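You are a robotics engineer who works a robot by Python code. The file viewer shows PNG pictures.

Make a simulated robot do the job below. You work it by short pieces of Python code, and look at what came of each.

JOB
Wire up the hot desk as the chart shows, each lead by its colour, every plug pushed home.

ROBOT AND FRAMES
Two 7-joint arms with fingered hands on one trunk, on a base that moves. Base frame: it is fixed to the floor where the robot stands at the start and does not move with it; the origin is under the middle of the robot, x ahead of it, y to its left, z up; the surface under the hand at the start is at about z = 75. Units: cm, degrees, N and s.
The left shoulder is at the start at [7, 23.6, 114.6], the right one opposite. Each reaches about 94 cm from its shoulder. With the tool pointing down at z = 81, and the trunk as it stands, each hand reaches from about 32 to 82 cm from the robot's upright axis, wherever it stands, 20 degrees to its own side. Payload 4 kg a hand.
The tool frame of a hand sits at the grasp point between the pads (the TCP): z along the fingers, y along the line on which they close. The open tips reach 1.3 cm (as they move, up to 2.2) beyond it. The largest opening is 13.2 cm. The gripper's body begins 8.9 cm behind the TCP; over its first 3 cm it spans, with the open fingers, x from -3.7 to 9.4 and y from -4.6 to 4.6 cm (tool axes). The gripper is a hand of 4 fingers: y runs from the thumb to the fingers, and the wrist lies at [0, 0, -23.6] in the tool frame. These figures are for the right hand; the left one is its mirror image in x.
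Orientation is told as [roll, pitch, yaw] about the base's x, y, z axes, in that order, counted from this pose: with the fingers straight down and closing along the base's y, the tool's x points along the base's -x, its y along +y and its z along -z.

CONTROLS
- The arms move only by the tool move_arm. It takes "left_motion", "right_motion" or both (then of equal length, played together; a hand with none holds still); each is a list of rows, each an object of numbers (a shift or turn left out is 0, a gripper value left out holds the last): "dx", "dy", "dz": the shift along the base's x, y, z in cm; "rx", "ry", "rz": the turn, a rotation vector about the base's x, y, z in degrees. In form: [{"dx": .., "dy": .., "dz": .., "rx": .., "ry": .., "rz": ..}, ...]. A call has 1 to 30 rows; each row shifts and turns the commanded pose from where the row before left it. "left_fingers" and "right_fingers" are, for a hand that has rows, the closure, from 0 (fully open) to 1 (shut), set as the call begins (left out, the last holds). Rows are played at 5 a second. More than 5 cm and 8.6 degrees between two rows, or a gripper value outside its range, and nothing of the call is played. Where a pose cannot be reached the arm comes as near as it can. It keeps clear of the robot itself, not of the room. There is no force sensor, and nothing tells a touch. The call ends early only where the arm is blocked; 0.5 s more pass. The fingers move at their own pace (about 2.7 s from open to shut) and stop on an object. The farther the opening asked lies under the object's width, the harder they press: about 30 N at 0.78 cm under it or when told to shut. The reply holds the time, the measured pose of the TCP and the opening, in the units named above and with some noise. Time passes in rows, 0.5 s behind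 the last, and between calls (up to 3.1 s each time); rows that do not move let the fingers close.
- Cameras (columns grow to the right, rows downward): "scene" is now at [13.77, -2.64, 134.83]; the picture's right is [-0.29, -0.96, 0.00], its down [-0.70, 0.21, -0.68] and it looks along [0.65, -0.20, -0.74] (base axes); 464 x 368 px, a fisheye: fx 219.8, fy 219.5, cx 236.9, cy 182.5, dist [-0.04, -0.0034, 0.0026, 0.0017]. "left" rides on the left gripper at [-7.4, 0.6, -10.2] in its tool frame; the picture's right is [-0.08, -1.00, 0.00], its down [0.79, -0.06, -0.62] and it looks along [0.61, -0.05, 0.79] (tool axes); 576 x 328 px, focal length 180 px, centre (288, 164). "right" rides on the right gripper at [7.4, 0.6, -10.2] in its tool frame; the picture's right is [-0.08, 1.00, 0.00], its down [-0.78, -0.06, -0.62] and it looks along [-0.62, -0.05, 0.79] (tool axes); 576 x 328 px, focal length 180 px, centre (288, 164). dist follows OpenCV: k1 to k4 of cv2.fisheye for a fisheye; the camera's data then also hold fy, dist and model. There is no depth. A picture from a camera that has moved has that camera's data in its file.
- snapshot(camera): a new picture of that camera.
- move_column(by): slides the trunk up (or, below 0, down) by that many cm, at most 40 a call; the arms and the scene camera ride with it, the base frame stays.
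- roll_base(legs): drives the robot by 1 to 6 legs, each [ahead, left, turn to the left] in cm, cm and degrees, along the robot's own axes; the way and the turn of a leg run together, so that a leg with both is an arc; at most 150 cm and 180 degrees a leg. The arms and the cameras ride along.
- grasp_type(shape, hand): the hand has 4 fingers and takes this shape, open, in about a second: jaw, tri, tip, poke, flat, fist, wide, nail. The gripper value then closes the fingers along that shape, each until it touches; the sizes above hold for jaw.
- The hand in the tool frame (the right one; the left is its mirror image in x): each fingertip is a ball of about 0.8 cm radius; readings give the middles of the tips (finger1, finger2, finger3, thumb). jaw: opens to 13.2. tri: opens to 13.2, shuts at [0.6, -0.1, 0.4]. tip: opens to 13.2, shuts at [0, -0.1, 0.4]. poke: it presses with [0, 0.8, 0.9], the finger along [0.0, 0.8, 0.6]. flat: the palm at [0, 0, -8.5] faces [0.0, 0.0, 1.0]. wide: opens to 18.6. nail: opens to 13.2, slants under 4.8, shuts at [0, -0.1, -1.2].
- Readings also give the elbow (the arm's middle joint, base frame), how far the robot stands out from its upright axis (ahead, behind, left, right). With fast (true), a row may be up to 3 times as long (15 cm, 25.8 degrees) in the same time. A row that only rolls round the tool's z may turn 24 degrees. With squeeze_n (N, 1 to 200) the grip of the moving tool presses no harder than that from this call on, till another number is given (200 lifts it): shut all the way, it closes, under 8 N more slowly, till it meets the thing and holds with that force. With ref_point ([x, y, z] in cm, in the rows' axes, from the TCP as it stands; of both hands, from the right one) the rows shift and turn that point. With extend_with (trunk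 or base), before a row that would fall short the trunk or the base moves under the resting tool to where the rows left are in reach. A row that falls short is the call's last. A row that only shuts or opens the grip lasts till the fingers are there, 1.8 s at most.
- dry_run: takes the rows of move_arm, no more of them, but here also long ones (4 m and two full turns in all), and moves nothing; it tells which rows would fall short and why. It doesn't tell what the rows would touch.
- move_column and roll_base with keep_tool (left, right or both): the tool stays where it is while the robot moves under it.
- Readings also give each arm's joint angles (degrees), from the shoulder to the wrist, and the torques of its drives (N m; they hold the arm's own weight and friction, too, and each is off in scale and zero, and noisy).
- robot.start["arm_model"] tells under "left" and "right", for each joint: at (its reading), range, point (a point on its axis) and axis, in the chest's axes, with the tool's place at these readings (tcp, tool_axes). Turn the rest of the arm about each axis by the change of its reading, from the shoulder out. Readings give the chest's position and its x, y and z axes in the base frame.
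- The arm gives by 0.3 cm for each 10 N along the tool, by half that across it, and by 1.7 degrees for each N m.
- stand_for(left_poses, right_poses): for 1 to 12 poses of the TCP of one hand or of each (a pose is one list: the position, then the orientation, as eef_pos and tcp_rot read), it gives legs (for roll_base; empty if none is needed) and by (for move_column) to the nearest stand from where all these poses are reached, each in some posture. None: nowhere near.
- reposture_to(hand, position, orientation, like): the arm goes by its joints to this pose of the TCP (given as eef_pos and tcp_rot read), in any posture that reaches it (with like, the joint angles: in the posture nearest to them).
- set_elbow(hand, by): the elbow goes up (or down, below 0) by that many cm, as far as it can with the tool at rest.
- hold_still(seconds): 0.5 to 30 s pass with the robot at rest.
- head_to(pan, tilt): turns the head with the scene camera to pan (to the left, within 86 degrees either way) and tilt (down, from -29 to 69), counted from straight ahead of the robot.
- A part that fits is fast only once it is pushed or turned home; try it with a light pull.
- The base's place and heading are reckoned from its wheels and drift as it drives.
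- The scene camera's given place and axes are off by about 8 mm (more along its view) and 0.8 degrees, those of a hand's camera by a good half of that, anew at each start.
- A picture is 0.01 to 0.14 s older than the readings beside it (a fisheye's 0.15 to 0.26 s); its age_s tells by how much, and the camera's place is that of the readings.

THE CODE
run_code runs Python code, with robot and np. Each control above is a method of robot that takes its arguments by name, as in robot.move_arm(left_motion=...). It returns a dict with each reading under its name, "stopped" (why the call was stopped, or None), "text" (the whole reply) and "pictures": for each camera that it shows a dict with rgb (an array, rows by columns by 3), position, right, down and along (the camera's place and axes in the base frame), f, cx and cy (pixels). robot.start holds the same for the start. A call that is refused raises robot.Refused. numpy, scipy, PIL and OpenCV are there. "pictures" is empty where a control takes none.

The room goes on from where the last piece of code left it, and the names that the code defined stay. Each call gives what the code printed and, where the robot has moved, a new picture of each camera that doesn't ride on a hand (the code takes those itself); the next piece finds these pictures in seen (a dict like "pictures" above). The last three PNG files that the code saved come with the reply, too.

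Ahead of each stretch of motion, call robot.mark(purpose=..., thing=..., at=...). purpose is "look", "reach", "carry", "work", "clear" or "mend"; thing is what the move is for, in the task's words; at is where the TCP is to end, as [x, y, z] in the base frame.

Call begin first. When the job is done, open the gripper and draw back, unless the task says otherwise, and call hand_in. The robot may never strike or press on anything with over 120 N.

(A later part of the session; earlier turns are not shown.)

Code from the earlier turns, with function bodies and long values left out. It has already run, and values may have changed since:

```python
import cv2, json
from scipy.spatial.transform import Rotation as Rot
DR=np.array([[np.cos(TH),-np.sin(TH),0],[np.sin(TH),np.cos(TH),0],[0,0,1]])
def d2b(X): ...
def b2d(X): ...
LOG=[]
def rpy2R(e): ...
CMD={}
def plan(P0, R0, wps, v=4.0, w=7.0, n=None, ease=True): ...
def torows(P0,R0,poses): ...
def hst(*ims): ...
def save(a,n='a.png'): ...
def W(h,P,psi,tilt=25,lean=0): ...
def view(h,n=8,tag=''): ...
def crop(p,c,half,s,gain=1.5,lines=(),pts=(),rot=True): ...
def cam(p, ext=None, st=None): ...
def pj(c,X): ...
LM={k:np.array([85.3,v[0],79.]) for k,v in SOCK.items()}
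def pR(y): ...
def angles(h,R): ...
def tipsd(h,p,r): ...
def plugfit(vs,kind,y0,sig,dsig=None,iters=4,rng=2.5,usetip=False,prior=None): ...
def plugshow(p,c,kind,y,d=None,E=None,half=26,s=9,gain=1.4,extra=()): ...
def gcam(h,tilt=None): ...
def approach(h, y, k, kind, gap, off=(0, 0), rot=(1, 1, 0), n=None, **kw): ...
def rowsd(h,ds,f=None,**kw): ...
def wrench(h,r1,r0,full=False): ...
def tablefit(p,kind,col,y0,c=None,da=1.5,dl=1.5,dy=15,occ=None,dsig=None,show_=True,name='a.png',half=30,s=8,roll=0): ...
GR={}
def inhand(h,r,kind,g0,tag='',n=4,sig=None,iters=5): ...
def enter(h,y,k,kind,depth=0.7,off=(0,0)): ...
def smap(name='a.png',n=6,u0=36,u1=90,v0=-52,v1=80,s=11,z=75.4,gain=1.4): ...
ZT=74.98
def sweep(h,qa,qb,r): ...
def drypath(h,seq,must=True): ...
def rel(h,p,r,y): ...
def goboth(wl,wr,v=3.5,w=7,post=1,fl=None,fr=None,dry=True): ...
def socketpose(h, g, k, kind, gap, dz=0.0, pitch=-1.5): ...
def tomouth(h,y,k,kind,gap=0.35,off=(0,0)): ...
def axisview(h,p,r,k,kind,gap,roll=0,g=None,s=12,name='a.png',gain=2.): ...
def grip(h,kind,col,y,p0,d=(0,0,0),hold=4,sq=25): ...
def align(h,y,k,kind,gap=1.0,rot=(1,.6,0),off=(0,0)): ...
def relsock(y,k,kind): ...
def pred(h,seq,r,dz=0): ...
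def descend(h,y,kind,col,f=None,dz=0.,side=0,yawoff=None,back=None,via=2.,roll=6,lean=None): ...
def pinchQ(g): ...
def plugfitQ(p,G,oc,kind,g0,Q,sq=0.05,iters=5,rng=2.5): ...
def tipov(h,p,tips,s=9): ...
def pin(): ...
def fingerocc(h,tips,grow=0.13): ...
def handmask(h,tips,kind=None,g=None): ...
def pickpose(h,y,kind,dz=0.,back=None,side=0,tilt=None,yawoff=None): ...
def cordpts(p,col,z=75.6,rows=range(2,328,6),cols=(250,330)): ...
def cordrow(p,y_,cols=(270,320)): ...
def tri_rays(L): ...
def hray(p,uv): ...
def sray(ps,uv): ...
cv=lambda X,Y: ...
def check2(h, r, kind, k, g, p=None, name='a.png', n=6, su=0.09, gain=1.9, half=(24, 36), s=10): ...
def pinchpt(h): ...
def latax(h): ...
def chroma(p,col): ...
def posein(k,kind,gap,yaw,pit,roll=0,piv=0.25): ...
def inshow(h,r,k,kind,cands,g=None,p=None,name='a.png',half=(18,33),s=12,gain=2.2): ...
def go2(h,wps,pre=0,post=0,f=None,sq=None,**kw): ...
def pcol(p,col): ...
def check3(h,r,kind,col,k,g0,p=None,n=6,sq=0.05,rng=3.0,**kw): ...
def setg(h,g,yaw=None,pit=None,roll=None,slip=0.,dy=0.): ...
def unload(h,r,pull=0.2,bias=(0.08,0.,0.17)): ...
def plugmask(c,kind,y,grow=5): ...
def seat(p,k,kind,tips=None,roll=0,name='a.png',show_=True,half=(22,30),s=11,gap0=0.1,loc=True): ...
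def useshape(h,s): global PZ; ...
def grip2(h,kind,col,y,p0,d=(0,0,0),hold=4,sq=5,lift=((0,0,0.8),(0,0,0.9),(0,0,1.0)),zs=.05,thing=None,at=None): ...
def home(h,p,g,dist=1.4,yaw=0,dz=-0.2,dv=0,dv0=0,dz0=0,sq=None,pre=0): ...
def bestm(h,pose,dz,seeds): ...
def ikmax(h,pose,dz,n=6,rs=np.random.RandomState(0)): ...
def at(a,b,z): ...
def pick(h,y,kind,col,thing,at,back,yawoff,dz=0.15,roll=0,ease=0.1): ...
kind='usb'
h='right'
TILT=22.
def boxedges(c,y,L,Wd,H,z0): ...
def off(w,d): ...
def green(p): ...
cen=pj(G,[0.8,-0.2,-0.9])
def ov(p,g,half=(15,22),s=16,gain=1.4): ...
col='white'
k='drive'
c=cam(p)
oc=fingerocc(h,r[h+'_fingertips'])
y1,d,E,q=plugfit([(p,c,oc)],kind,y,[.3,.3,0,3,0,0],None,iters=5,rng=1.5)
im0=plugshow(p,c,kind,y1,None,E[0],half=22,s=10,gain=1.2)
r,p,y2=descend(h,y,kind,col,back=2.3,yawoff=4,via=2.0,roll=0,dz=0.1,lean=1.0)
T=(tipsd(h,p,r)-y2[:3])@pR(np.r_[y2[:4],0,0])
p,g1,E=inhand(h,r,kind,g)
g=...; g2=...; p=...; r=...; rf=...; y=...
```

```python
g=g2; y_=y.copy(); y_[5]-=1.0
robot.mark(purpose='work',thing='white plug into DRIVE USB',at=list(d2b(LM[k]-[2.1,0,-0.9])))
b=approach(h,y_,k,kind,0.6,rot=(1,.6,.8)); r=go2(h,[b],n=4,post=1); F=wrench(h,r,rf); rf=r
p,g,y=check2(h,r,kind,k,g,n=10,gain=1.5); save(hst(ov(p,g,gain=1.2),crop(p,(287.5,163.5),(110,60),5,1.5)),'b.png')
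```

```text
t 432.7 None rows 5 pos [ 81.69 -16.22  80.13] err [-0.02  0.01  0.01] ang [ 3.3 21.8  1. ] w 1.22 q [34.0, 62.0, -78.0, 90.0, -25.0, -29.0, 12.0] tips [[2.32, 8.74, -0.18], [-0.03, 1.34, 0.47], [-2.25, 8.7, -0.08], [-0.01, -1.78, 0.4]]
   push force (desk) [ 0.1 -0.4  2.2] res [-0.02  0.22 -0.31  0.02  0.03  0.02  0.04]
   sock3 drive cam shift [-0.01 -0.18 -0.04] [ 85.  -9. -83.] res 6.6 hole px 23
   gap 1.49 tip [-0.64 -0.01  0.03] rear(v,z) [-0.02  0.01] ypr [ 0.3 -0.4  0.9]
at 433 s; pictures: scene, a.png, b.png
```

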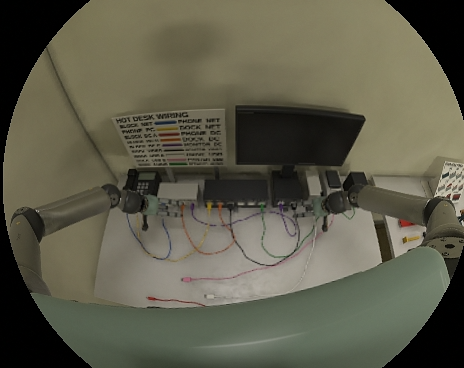

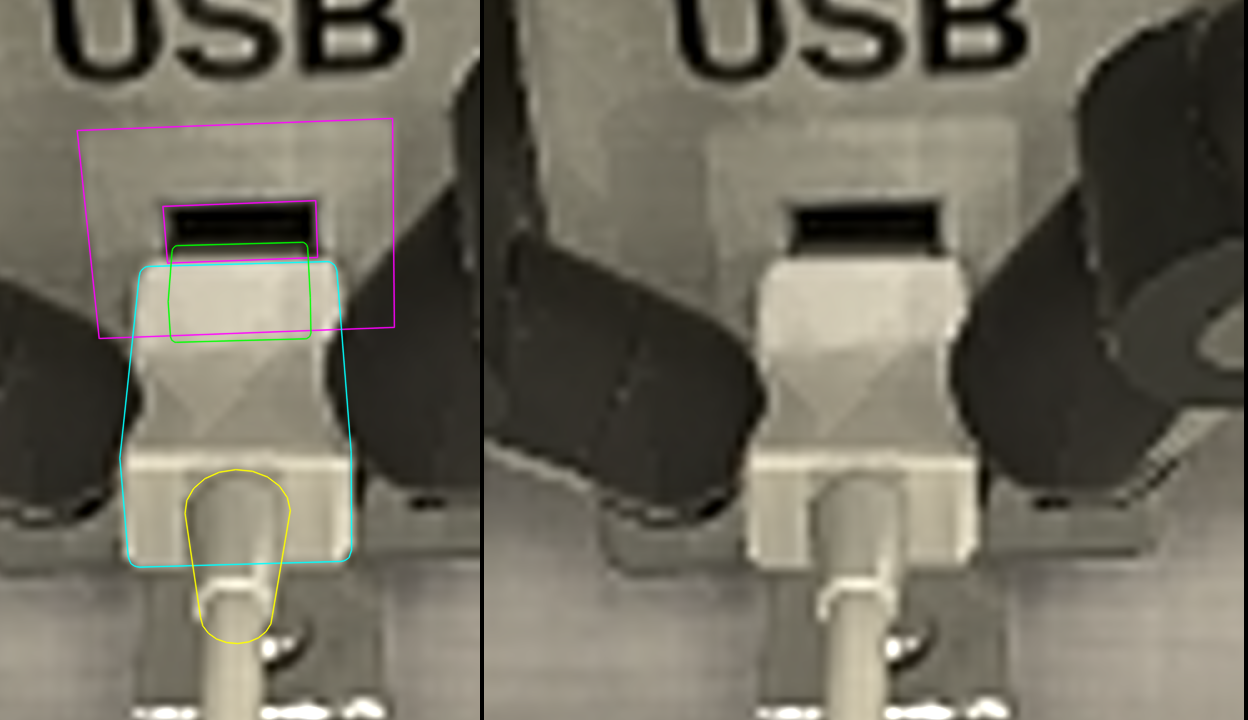

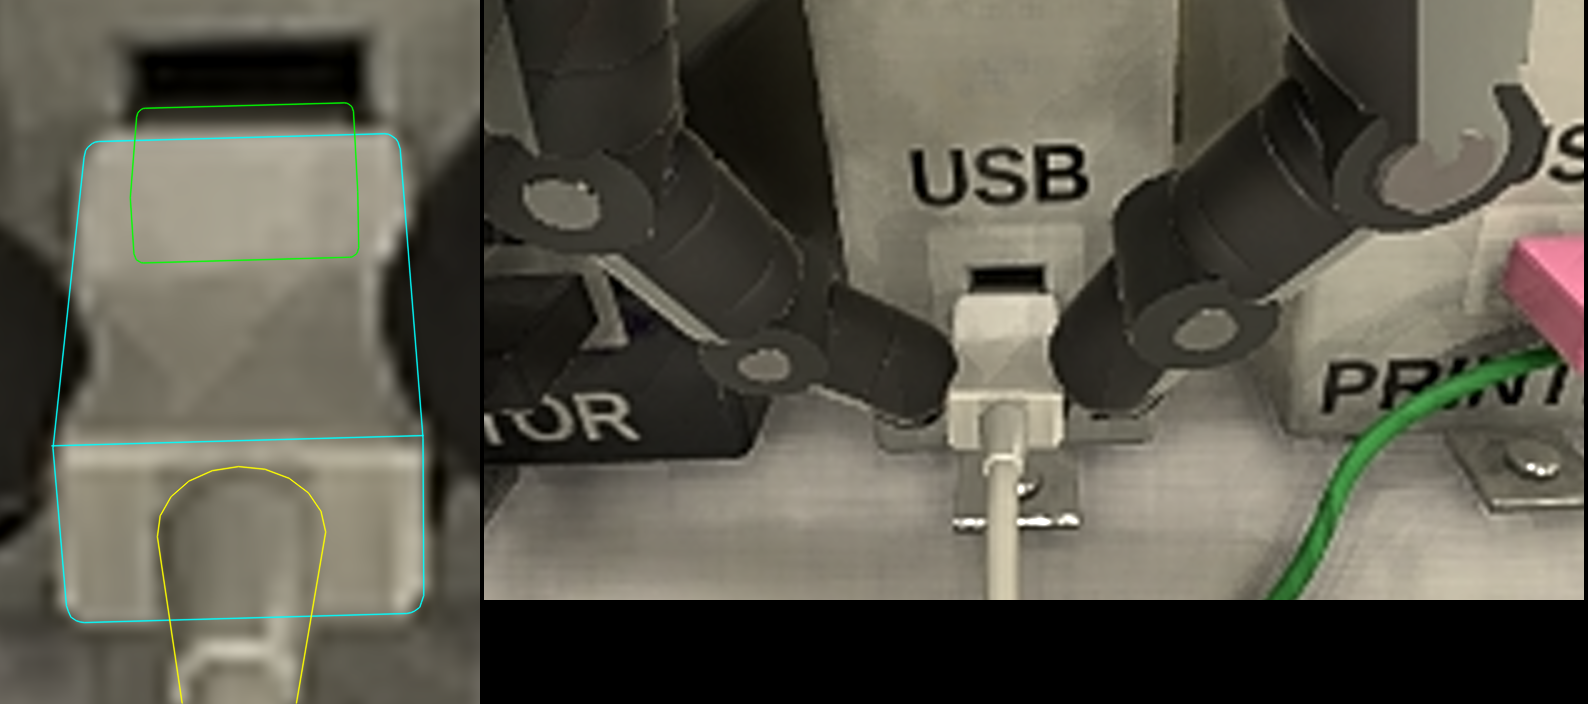

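```python
r=enter(h,y,k,kind,depth=.45,off=(0,.03)); F=wrench(h,r,rf)
p=view(h,12); p,g,y=check2(h,r,kind,k,g,p=p,gain=1.5); save(hst(ov(p,g,gain=1.4),crop(p,cen,(24,34),12,1.7)),'b.png')
```

```text
t 434.4 None pos [ 82.52 -16.14  80.02] err [-0.27  0.09 -0.09] ang [ 3.4 21.6  1.1] w 1.33 tips [[2.28, 8.35, 0.19], [-0.04, 1.18, 0.5], [-2.24, 8.07, 0.27], [0.04, -1.67, 0.34]] tq [14.26, 12.37, 9.21, 0.4, 2.13, -0.69, -0.1]
   push force (desk) [ 5.7 -0.5 -1.6] res [ 0.77 -0.61 -0.07 -0.07 -0.08 -0.05 -0.07]
   sock3 drive cam shift [-0.02 -0.06 -0.03] [ 6.4000000e+01  5.0000000e+00 -9.9752985e+07] res 6.0 hole px 0
   gap 0.64 tip [ 0.21 -0.05 -0.02] rear(v,z) [-0.06 -0.03] ypr [ 0.3 -0.2  1. ]
at 435 s; pictures: scene, a.png, b.png
```

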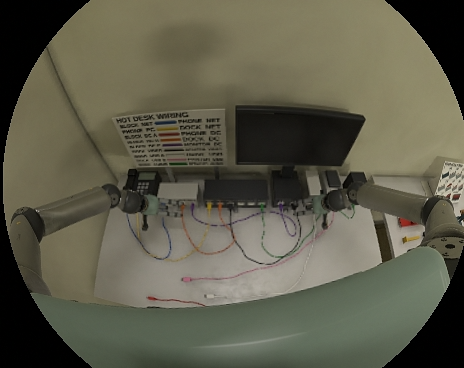

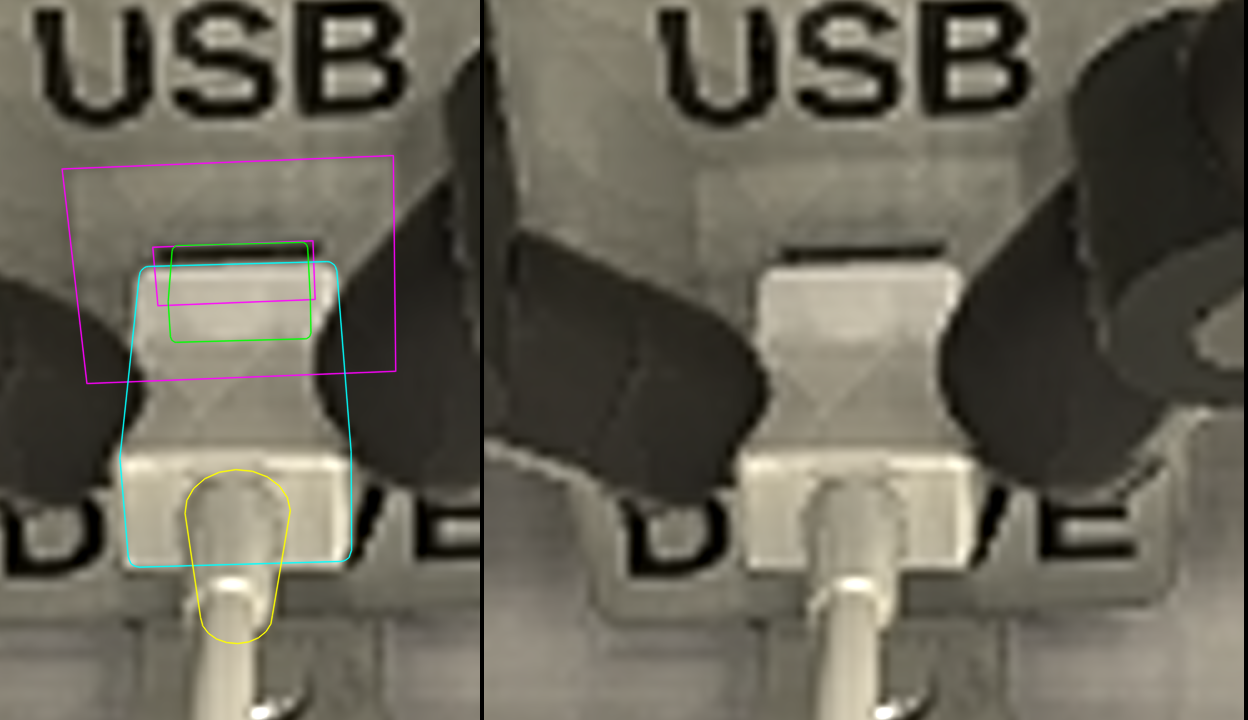

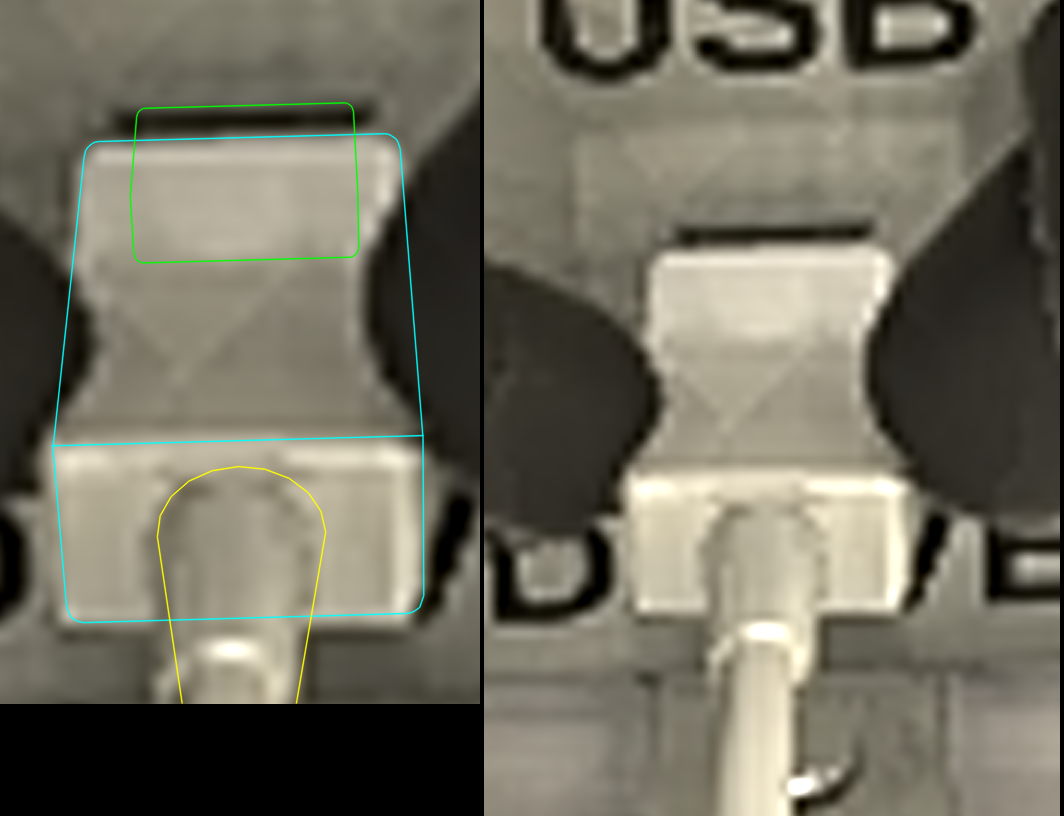

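```python
def home2(h,k,g,dist=1.4,yaw=0,lean=0,dz=-0.05,dv=0,dv0=0,dz0=0,sq=None,pre=0):
    ref=pinchpt(h); P0,R0=CMD[h]; c=d2b(ref); poses=[]; ax=d2b(np.r_[ref[:2],ref[2]-GR[h][2]])
    def mkp(a,b,l):
        ql=Rot.from_rotvec(DR@np.array([np.radians(lean*l),0,0])).as_matrix(); q=Rot.from_euler('z',yaw*b,degrees=True).as_matrix()
        P1=c+q@(P0-c); P1=ax+ql@(P1-ax)
        return (P1+DR@np.array([dist*a,dv0+dv*a,dz0+dz*a]),ql@q@R0)
    poses=[mkp(0,0,.6)]*pre
    for a,b in [(.15,0),(.35,.15),(.55,.45),(.78,.8),(1,1),(1,1)]: poses.append(mkp(a,b,1))
    kw={h+'_motion':torows(P0,R0,poses)}
    if sq: kw.update({'squeeze_n':sq,h+'_fingers':1.0})
    r=robot.move_arm(**kw); CMD[h]=poses[-1]; LOG.append(r)
    print('t',r['clock'],r['stopped'],'pos',b2d(r[h+'_eef_pos']).round(2),'err',((np.array(r[h+'_eef_pos'])-CMD[h][0])@DR).round(2),'ang',angles(h,DR.T@rpy2R(r[h+'_tcp_rot'])).round(1),'w',r[h+'_grip_width'],'tips',r[h+'_fingertips'])
    return r,setg(h,g,yaw=g[3]-yaw)
r,g3=home2(h,k,g,dist=1.35,yaw=5.0,lean=1.5,dz=0.03,dv=-0.05,sq=20,pre=1); F=wrench(h,r,rf)
p,c=inshow(h,r,k,kind,[(.5,0,0,0),(.1,0,0,0)],g3,gain=1.6); save(crop(p,(287.5,163.5),(140,70),4,1.7),'b.png')
```

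```text
t 436.1 None pos [ 83.22 -16.38  80.13] err [-0.92 -0.06 -0.02] ang [ 8.2 20.9  2.4] w 1.23 tips [[2.39, 7.72, 0.31], [-0.04, 1.18, 0.5], [-2.32, 7.73, 0.32], [0.07, -1.55, 0.32]]
   push force (desk) [17.7  0.7 -5.9] res [ 1.04 -0.55 -0.12 -0.23 -0.1  -0.   -0.22]
   sock3 drive cam shift [ 0.02 -0.11 -0.32] [ 58. -25. -25.] res 14.2 hole px 1
   tips rel. socket [[-5.34, 7.38, -0.31], [-2.11, 1.21, 0.11], [-0.97, 7.94, 1.36], [-1.89, -1.52, 0.13]]
at 436 s; pictures: scene, a.png, b.png
```

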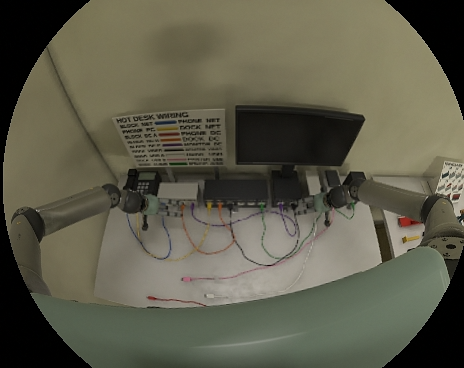

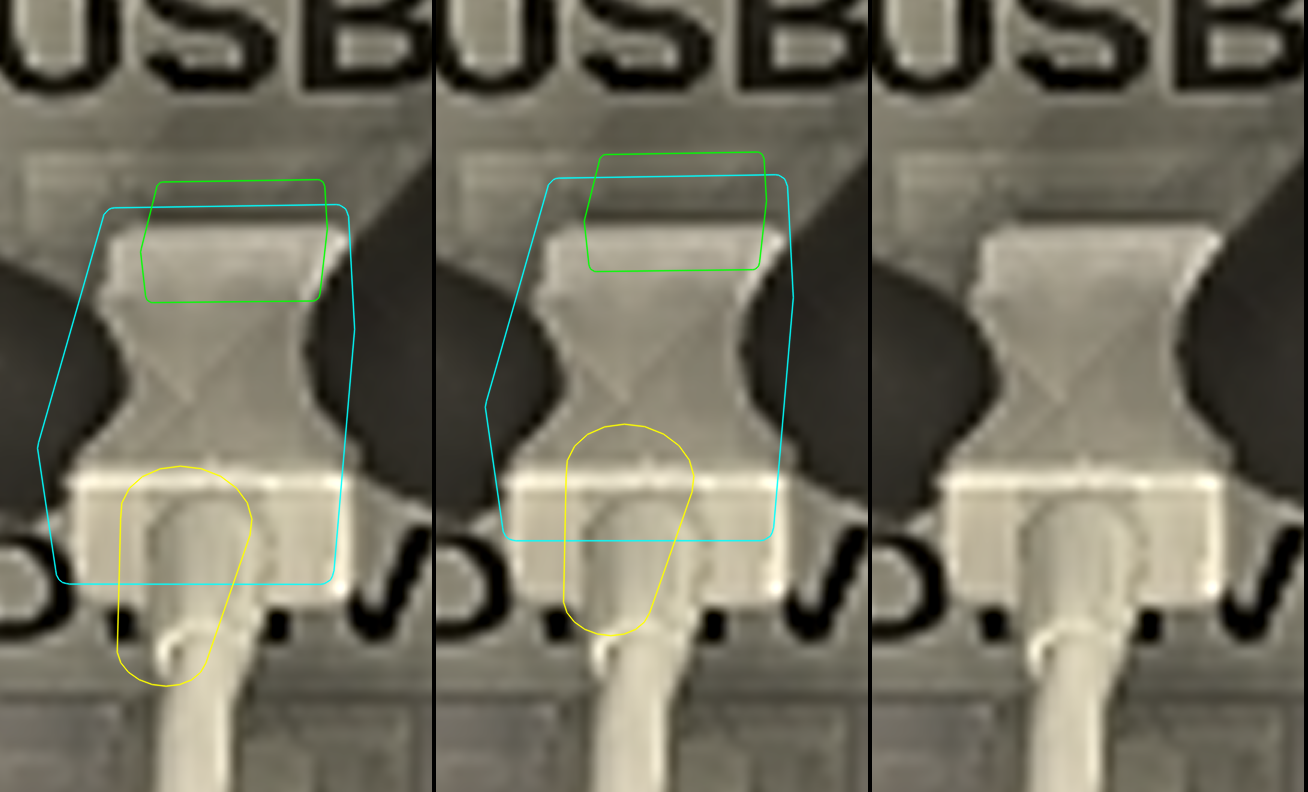

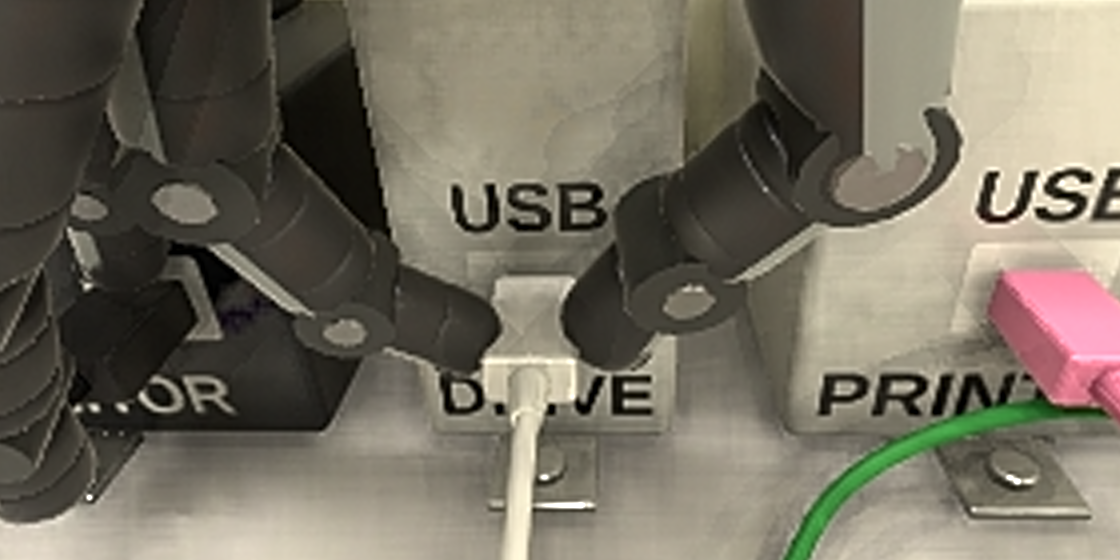

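```python
r=rowsd(h,[(0.14,0.03,0.05),(0,0,0)]); F=wrench(h,r,rf)
r=unload(h,r,pull=.2,bias=(0.0,0.0,0.0)); F=wrench(h,r,rf)
P0,R0=CMD[h]
robot.mark(purpose='clear',thing='white lead',at=list(P0+DR@np.array([-2.7,0,4])))
r=go2(h,[(P0+DR@np.array([-0.8,0,1.7]),R0),(P0+DR@np.array([-2.7,0,4]),R0)],pre=2,post=1,f=0.775,v=2.0)
p=view(h,12); y,im=seat(p,k,kind,r[h+'_fingertips']); save(hst(im,crop(p,pj(cam(p),LM[k]-[1.5,0,0]),(30,30),11,1.4)),'a.png'); ps=smap('b.png')
save(crop(p,(287.5,163.5),(200,70),3,1.5),'c.png')
```

```text
t 436.7 None pos [ 83.24 -16.37  80.13] err [-1.04 -0.09 -0.07] ang [ 8.2 20.8  2.3] w 1.24 tips [[2.39, 7.72, 0.31], [-0.04, 1.18, 0.5], [-2.32, 7.73, 0.32], [0.07, -1.55, 0.32]] tq [21.13, 10.64, 14.31, -1.12, 5.51, -0.93, -0.18]
   push force (desk) [19.6  1.6 -6.5] res [ 1.04 -0.32 -0.01 -0.43 -0.1   0.08 -0.15]
t 437.4 None pos [ 83.03 -16.38  80.22] err [-0.01 -0.01  0.09] ang [ 8.  21.5  2.4] w 1.22 tips [[2.39, 7.72, 0.31], [-0.04, 1.18, 0.5], [-2.32, 7.73, 0.32], [0.07, -1.55, 0.32]] tq [12.57, 12.72, 8.08, 1.55, 1.39, -0.23, -0.23]
   push force (desk) [1.2 0.1 1.5] res [ 0.5  -0.09 -0.11 -0.17 -0.04  0.04 -0.2 ]
t 440.0 None rows 7 pos [ 80.26 -16.24  84.08] err [-0.08  0.14 -0.05] ang [ 8.2 21.6  2.5] w 3.07 q [34.0, 68.0, -77.0, 98.0, -28.0, -27.0, 10.0] tips [[2.3, 10.14, -1.24], [0.01, 2.3, 0.47], [-2.3, 10.17, -1.2], [0.07, -2.54, 0.21]]
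   sock3 drive cam shift [-0.   -0.04 -0.09] [111.  -9.   0.] res 8.5 hole px 0
  seated drive gap 0.15 [-0. -0.] [2.2 0.2 2.7] (66, 0.115)
at 440 s; pictures: scene, a.png, b.png, c.png
```

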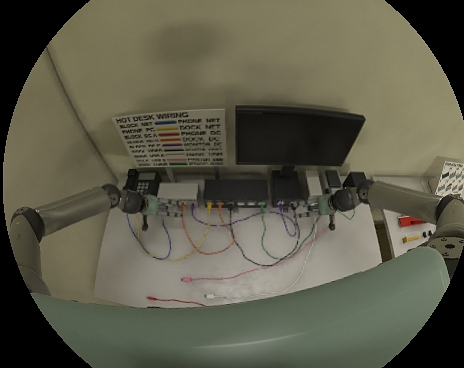

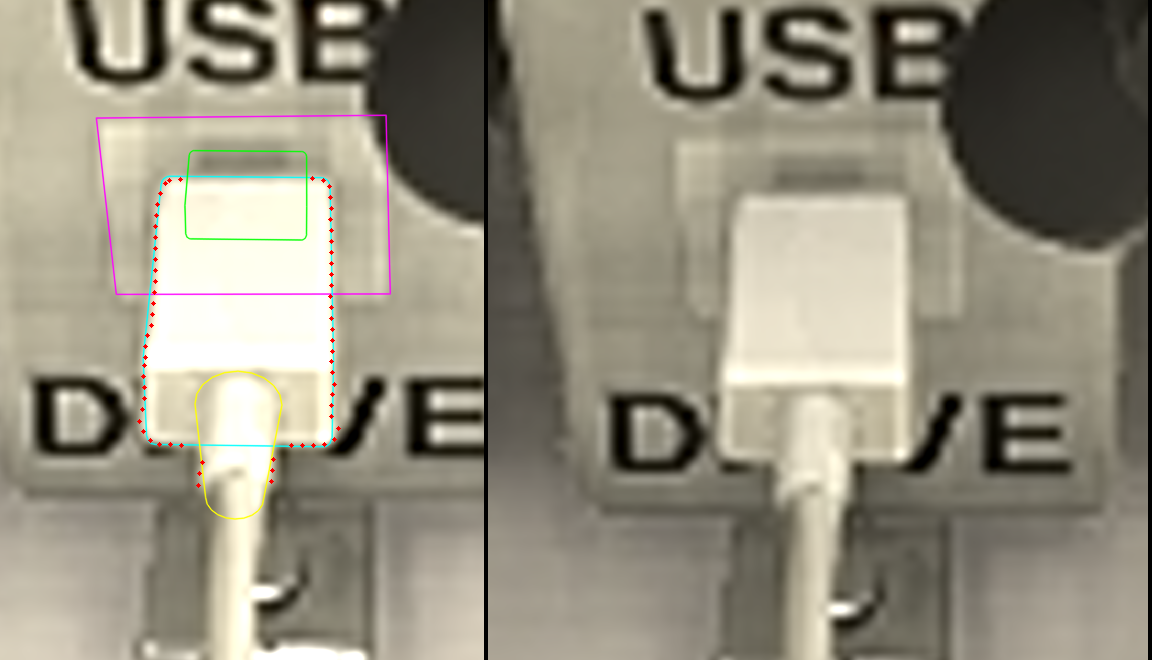

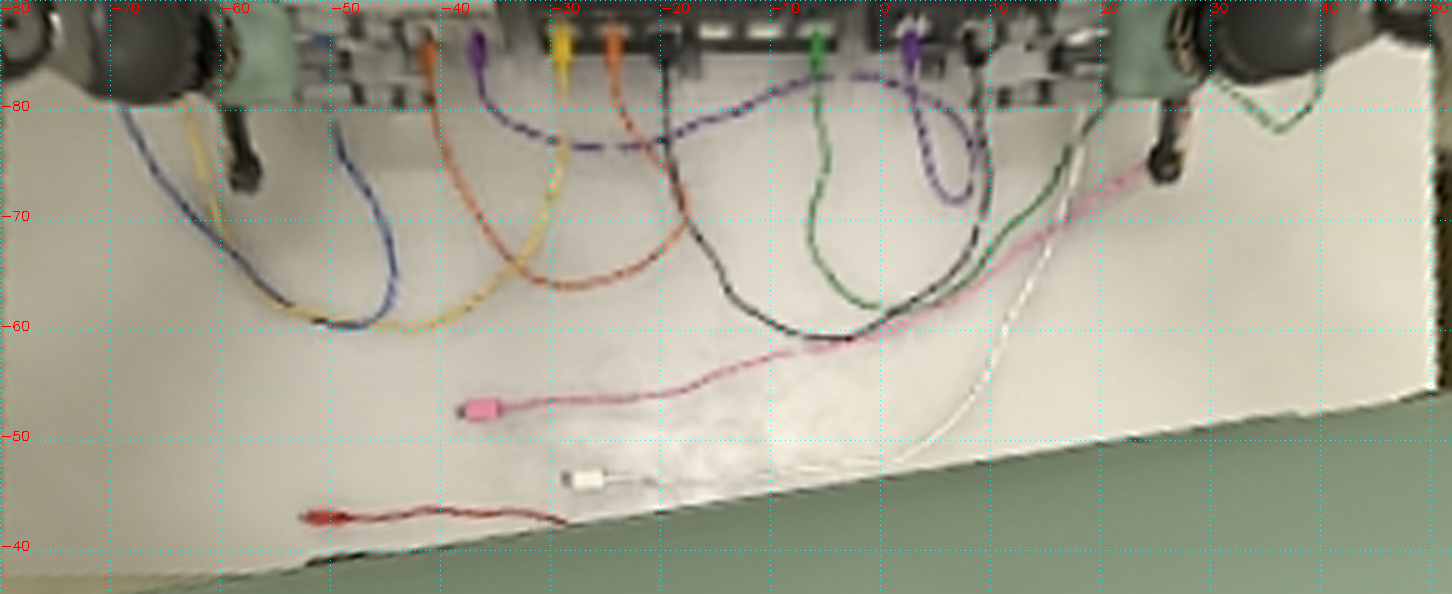

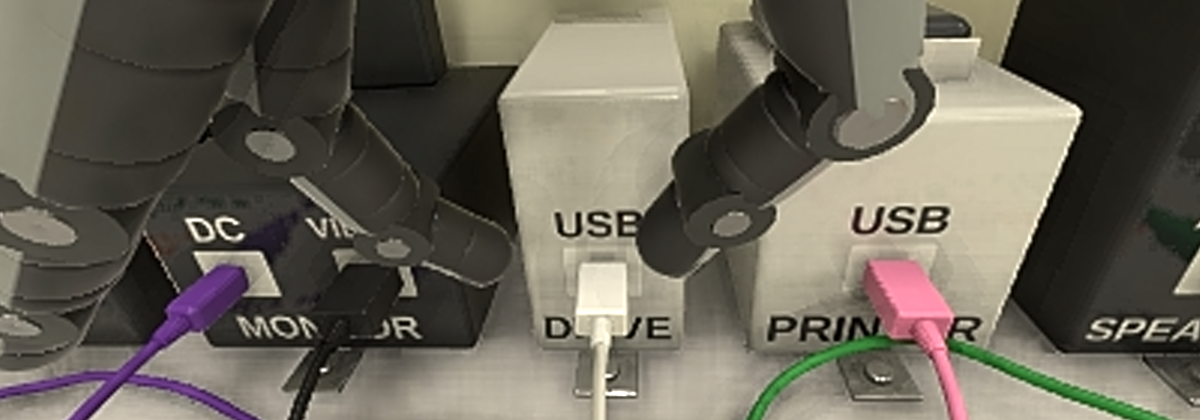

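```python
for kk,kd in [('printer','usb'),('moDC','dc')]:
    seat(p,kk,kd,r[h+'_fingertips'],show_=False)
TILT=24.; col='pink'; k='dkB'
pose=W(h,[52.9,31.2,82],97,TILT)
wps=[W(h,[71,-10,87.5],18,TILT),W(h,[59,14,87],60,TILT),pose]
seq=plan(*CMD[h],wps); drypath(h,seq); pred(h,seq[::4]+[seq[-1]],r)
robot.mark(purpose='reach',thing='pink lead',at=list(d2b([52.8,35.4,76.1])))
r=go2(h,wps,post=1,v=4.0)
p=view(h,12)
y=tablefit(p,kind,col,[52.8,37.6,0,93,0,0],da=1.5,dl=1.5,dy=15,occ=fingerocc(h,r[h+'_fingertips']))
```

```text
sock3 printer cam shift [ 0.02  0.17 -0.01] [92. 14.  0.] res 12.6 hole px 0
  seated printer gap 0.13 [ 0.02 -0.01] [-6.3 -1.   2.5] (71, 0.36)
   sock3 moDC cam shift [ 0.01 -0.02 -0.02] [122. -97.  -0.] res 12.3 hole px 0
  seated moDC gap 0.17 [0.01 0.02] [-2.   1.3  2.7] (81, 0.219)
every row is in reach
   [ 79. -16.  85.] [ 34.  69. -77. 101. -27. -28.  10.] err 0.0 margin 43.0 elbow [ 52. -37. 130.]
   [69. -6. 87.] [ 29.  71. -83. 121. -18. -42.  -4.] err 0.0 margin 23.0 elbow [ 50. -37. 130.]
   [62.  8. 87.] [ 30.  55. -87. 124. -21. -51. -19.] err 0.0 margin 20.0 elbow [ 54. -32. 123.]
   [56. 21. 86.] [ 34.  34. -90. 114. -36. -51. -25.] err 0.0 margin 30.0 elbow [ 58. -21. 117.]
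   [53. 31. 82.] [ 37.  16. -94.  96. -42. -41. -38.] err 0.0 margin 39.0 elbow [ 60. -10. 115.]
   [53. 31. 82.] [ 37.  16. -94.  96. -42. -41. -38.] err 0.0 margin 39.0 elbow [ 60. -10. 115.]
t 444.8 None rows 18 pos [53.   31.42 81.88] err [ 0.1   0.22 -0.12] ang [96.8 24.1  0.1] w 3.07 q [38.0, 16.0, -94.0, 96.0, -42.0, -41.0, -37.0] tips [[2.3, 10.14, -1.24], [0.01, 2.3, 0.47], [-2.3, 10.17, -1.2], [0.07, -2.54, 0.21]]
   on table [52.65 37.24 75.51 97.62  0.    0.  ] (61, 0.253)
at 445 s; pictures: scene, a.png
```

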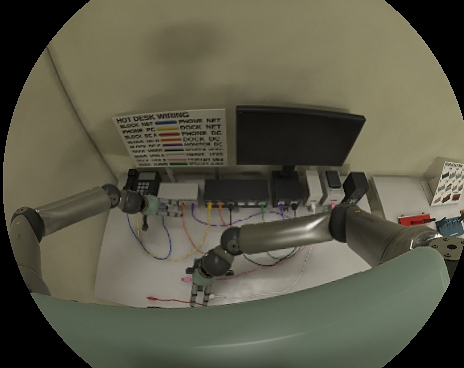

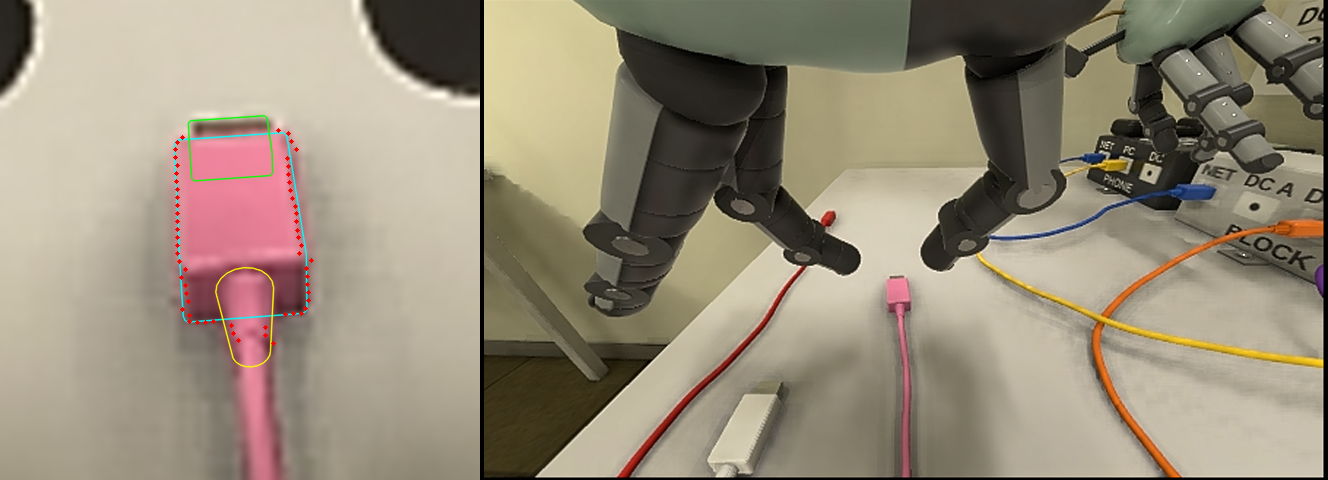

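```python
pw=p; c=cam(p); yw=np.array([46.4,28.0,ZT+.53,90,0,0.])
imw=plugshow(p,c,kind,yw,None,None,half=45,s=6,gain=1.3)
rf=LOG[-1]
r,p,y2=descend(h,y,kind,col,back=2.3,yawoff=4,via=2.0,roll=0,dz=0.1,lean=1.0); F=wrench(h,r,rf)
T=(tipsd(h,p,r)-y2[:3])@pR(np.r_[y2[:4],0,0]); print(T.round(2), tipsd(h,p,r)[:,2].round(2))
save(imw,'b.png')
```

```text
t 446.3 None rows 6 pos [52.92 34.7  76.49] err [ 0.03 -0.06  0.39] ang [101.2  24.1   0.5] w 3.11 q [36.0, 8.0, -98.0, 80.0, -36.0, -33.0, -47.0] tips [[2.3, 10.14, -1.24], [0.01, 2.3, 0.47], [-2.3, 10.17, -1.2], [-0.02, -2.38, 0.26]]
   tool [52.86 34.63 76.54] [101.1  24.    0.4] cmd [52.89 34.76 76.1 ]
   plug [52.65 37.15 75.61 97.38  0.    0.  ] (77, 0.206)
   tips rel. plug [[-5.79, 10.06, 1.2], [-2.5, 2.42, 0.52], [-1.58, 10.35, 3.04], [-2.25, -2.26, 0.69]]
   push force (desk) [-1.6  0.3 -7.1] res [ 0.31 -0.74  0.16 -0.21 -0.06 -0.01  0.11]
[[-5.79 10.06  1.2 ]
 [-2.5   2.42  0.52]
 [-1.58 10.35  3.04]
 [-2.25 -2.26  0.69]] [76.81 76.13 78.65 76.3 ]
at 446 s; pictures: scene, a.png, b.png
```

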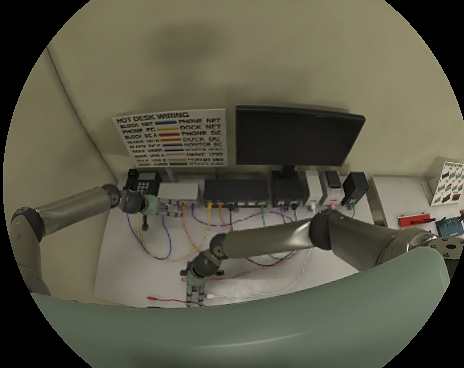

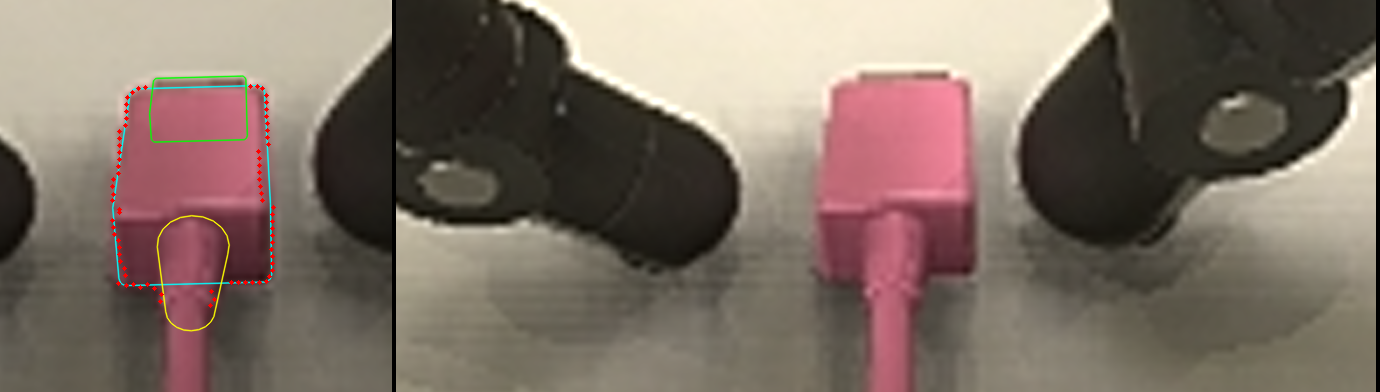

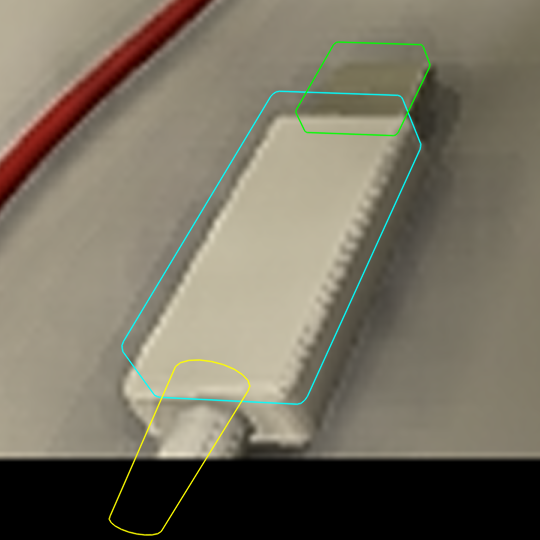

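```python
r,p,g=grip2(h,kind,'white',y2,p,d=(0.08,0.18,0.08),thing='pink lead',at=LM[k]-[2.1,0,-1],zs=.08)
save(hst(ov(p,g,gain=1.3),crop(p,cen,(15,22),16,1.3)),'b.png')
```

```text
t 447.8 None pos [53.24 35.   76.53] err [0.27 0.06 0.35] ang [101.5  24.2   0.4] w 1.59 tips [[2.28, 9.77, -0.83], [0.07, 1.18, 0.54], [-2.32, 9.62, -0.88], [-0.03, -1.9, 0.25]] tq [7.91, -1.48, 2.64, 3.04, -0.63, 0.28, -0.03]
t 448.9 None pos [52.97 34.79 78.77] err [-0.   -0.16 -0.11] ang [101.6  24.1   0.9] w 1.35 tips [[2.33, 9.21, -0.38], [0.03, 1.31, 0.53], [-2.31, 8.88, -0.22], [-0.03, -1.9, 0.25]] tq [10.96, -3.77, 6.26, 4.6, 0.54, 0.32, -0.04]
   grip [ 2.08 -0.32 -0.91 -3.61  1.27  0.14] (44, 0.079) Q [-1.91  0.    0.41]
at 449 s; pictures: scene, a.png, b.png
```

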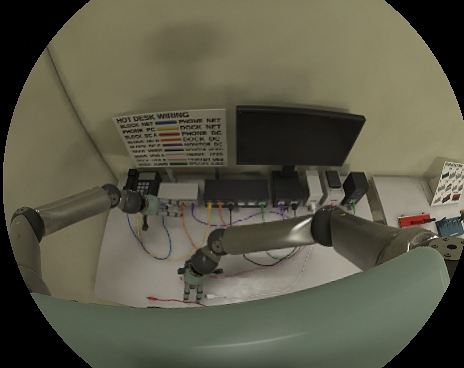

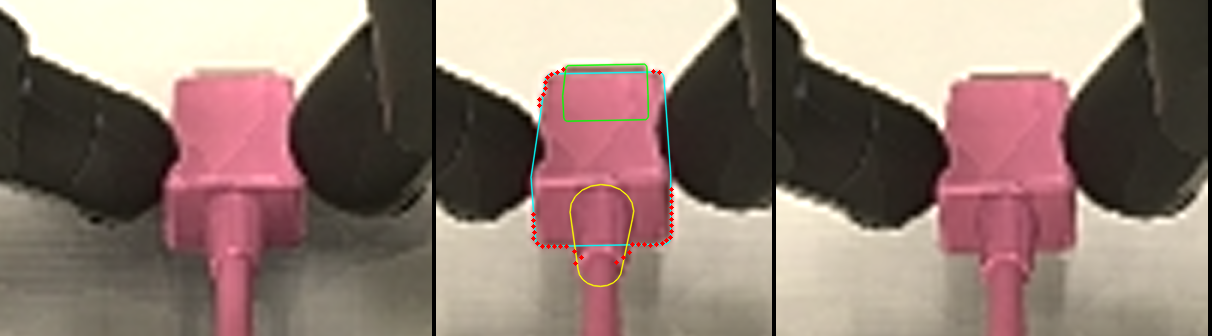

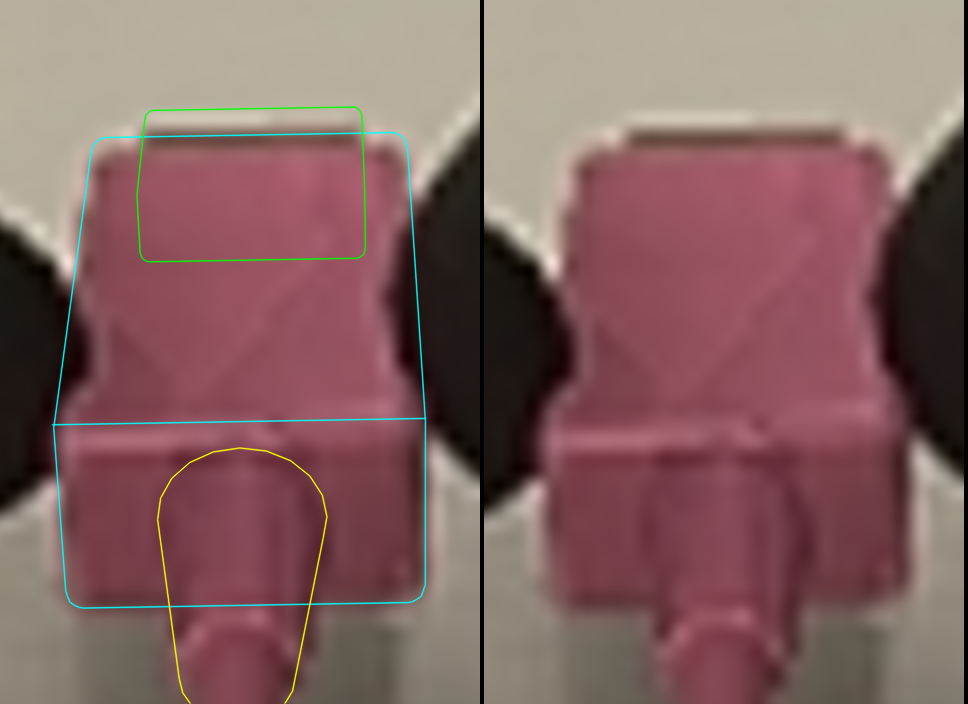

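```python
G=gcam(h)
r=rowsd(h,[(0.1,0,1.2),(0.4,-0.2,1.2),(0.6,-0.5,0.8)],f=1.0,squeeze_n=8)
p,g1,E=inhand(h,r,kind,g); print(g1.round(2))
save(hst(ov(p,g1,gain=1.3),crop(p,cen,(15,22),16,1.3)),'b.png')
if abs(g1[3:]-g[3:]).max()<5: 
    g=g1
    P,psi,t=socketpose(h,g,k,kind,4.0,dz=.6,pitch=g[4]); print(P.round(2),psi,t)
    wps=[W(h,[60,27,86],65,TILT),W(h,[70,15,86],20,TILT),W(h,P+[-1.5,0.5,2.0],psi,t),W(h,P,psi,t)]
    seq=plan(*CMD[h],wps); drypath(h,seq)
    r=go2(h,wps,post=1,v=3.0); rf=r
    p,g2,y=check3(h,r,kind,'white',k,g)
    save(hst(ov(p,g2,gain=1.4),cv2.resize(crop(p,(287.5,163.5),(288,164),1.8,1.4),None,fx=1,fy=1)),'b.png'); ps=smap('c.png')
```

```text
t 449.9 None pos [54.   34.19 82.16] err [-0.07 -0.05  0.08] ang [101.6  24.1   0.9] w 1.31 tips [[2.23, 8.96, -0.21], [-0.06, 1.23, 0.49], [-2.35, 9.07, -0.31], [-0.03, -1.9, 0.25]] tq [12.33, -3.1, 6.87, 5.11, 0.61, 0.26, 0.0]
   in hand [ 2.1  -0.31 -0.89 -3.29  0.61  0.6 ] slip [ 0.01 -0.  ] bias 0.05 42 0.07
[ 2.1  -0.31 -0.89 -3.29  0.61  0.6 ]
[78.33 10.82 80.64] 3.294775301704932 24.605025457494364
every row is in reach
t 454.0 None rows 18 pos [78.24 10.89 80.55] err [-0.09  0.07 -0.09] ang [ 3.3 24.5  0. ] w 1.38 q [28.0, 32.0, -70.0, 92.0, -28.0, -62.0, 12.0] tips [[2.32, 8.6, -0.03], [-0.06, 1.23, 0.49], [-2.33, 8.92, -0.16], [-0.06, -1.86, 0.3]]
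   in hand [ 2.13 -0.24 -0.77 -2.34 -3.59  3.04] slip [ 0.01 -0.03] bias -0.21 43 0.09
   sock3 dkB cam shift [0.09 0.02 0.  ] [110. -84. -93.] res 8.6 hole px 63
   gap 4.92 tip [-4.08  0.08  0.69] rear(v,z) [0.03 0.46] ypr [ 0.9 -4.   2.9]
at 454 s; pictures: scene, a.png, b.png, c.png
```

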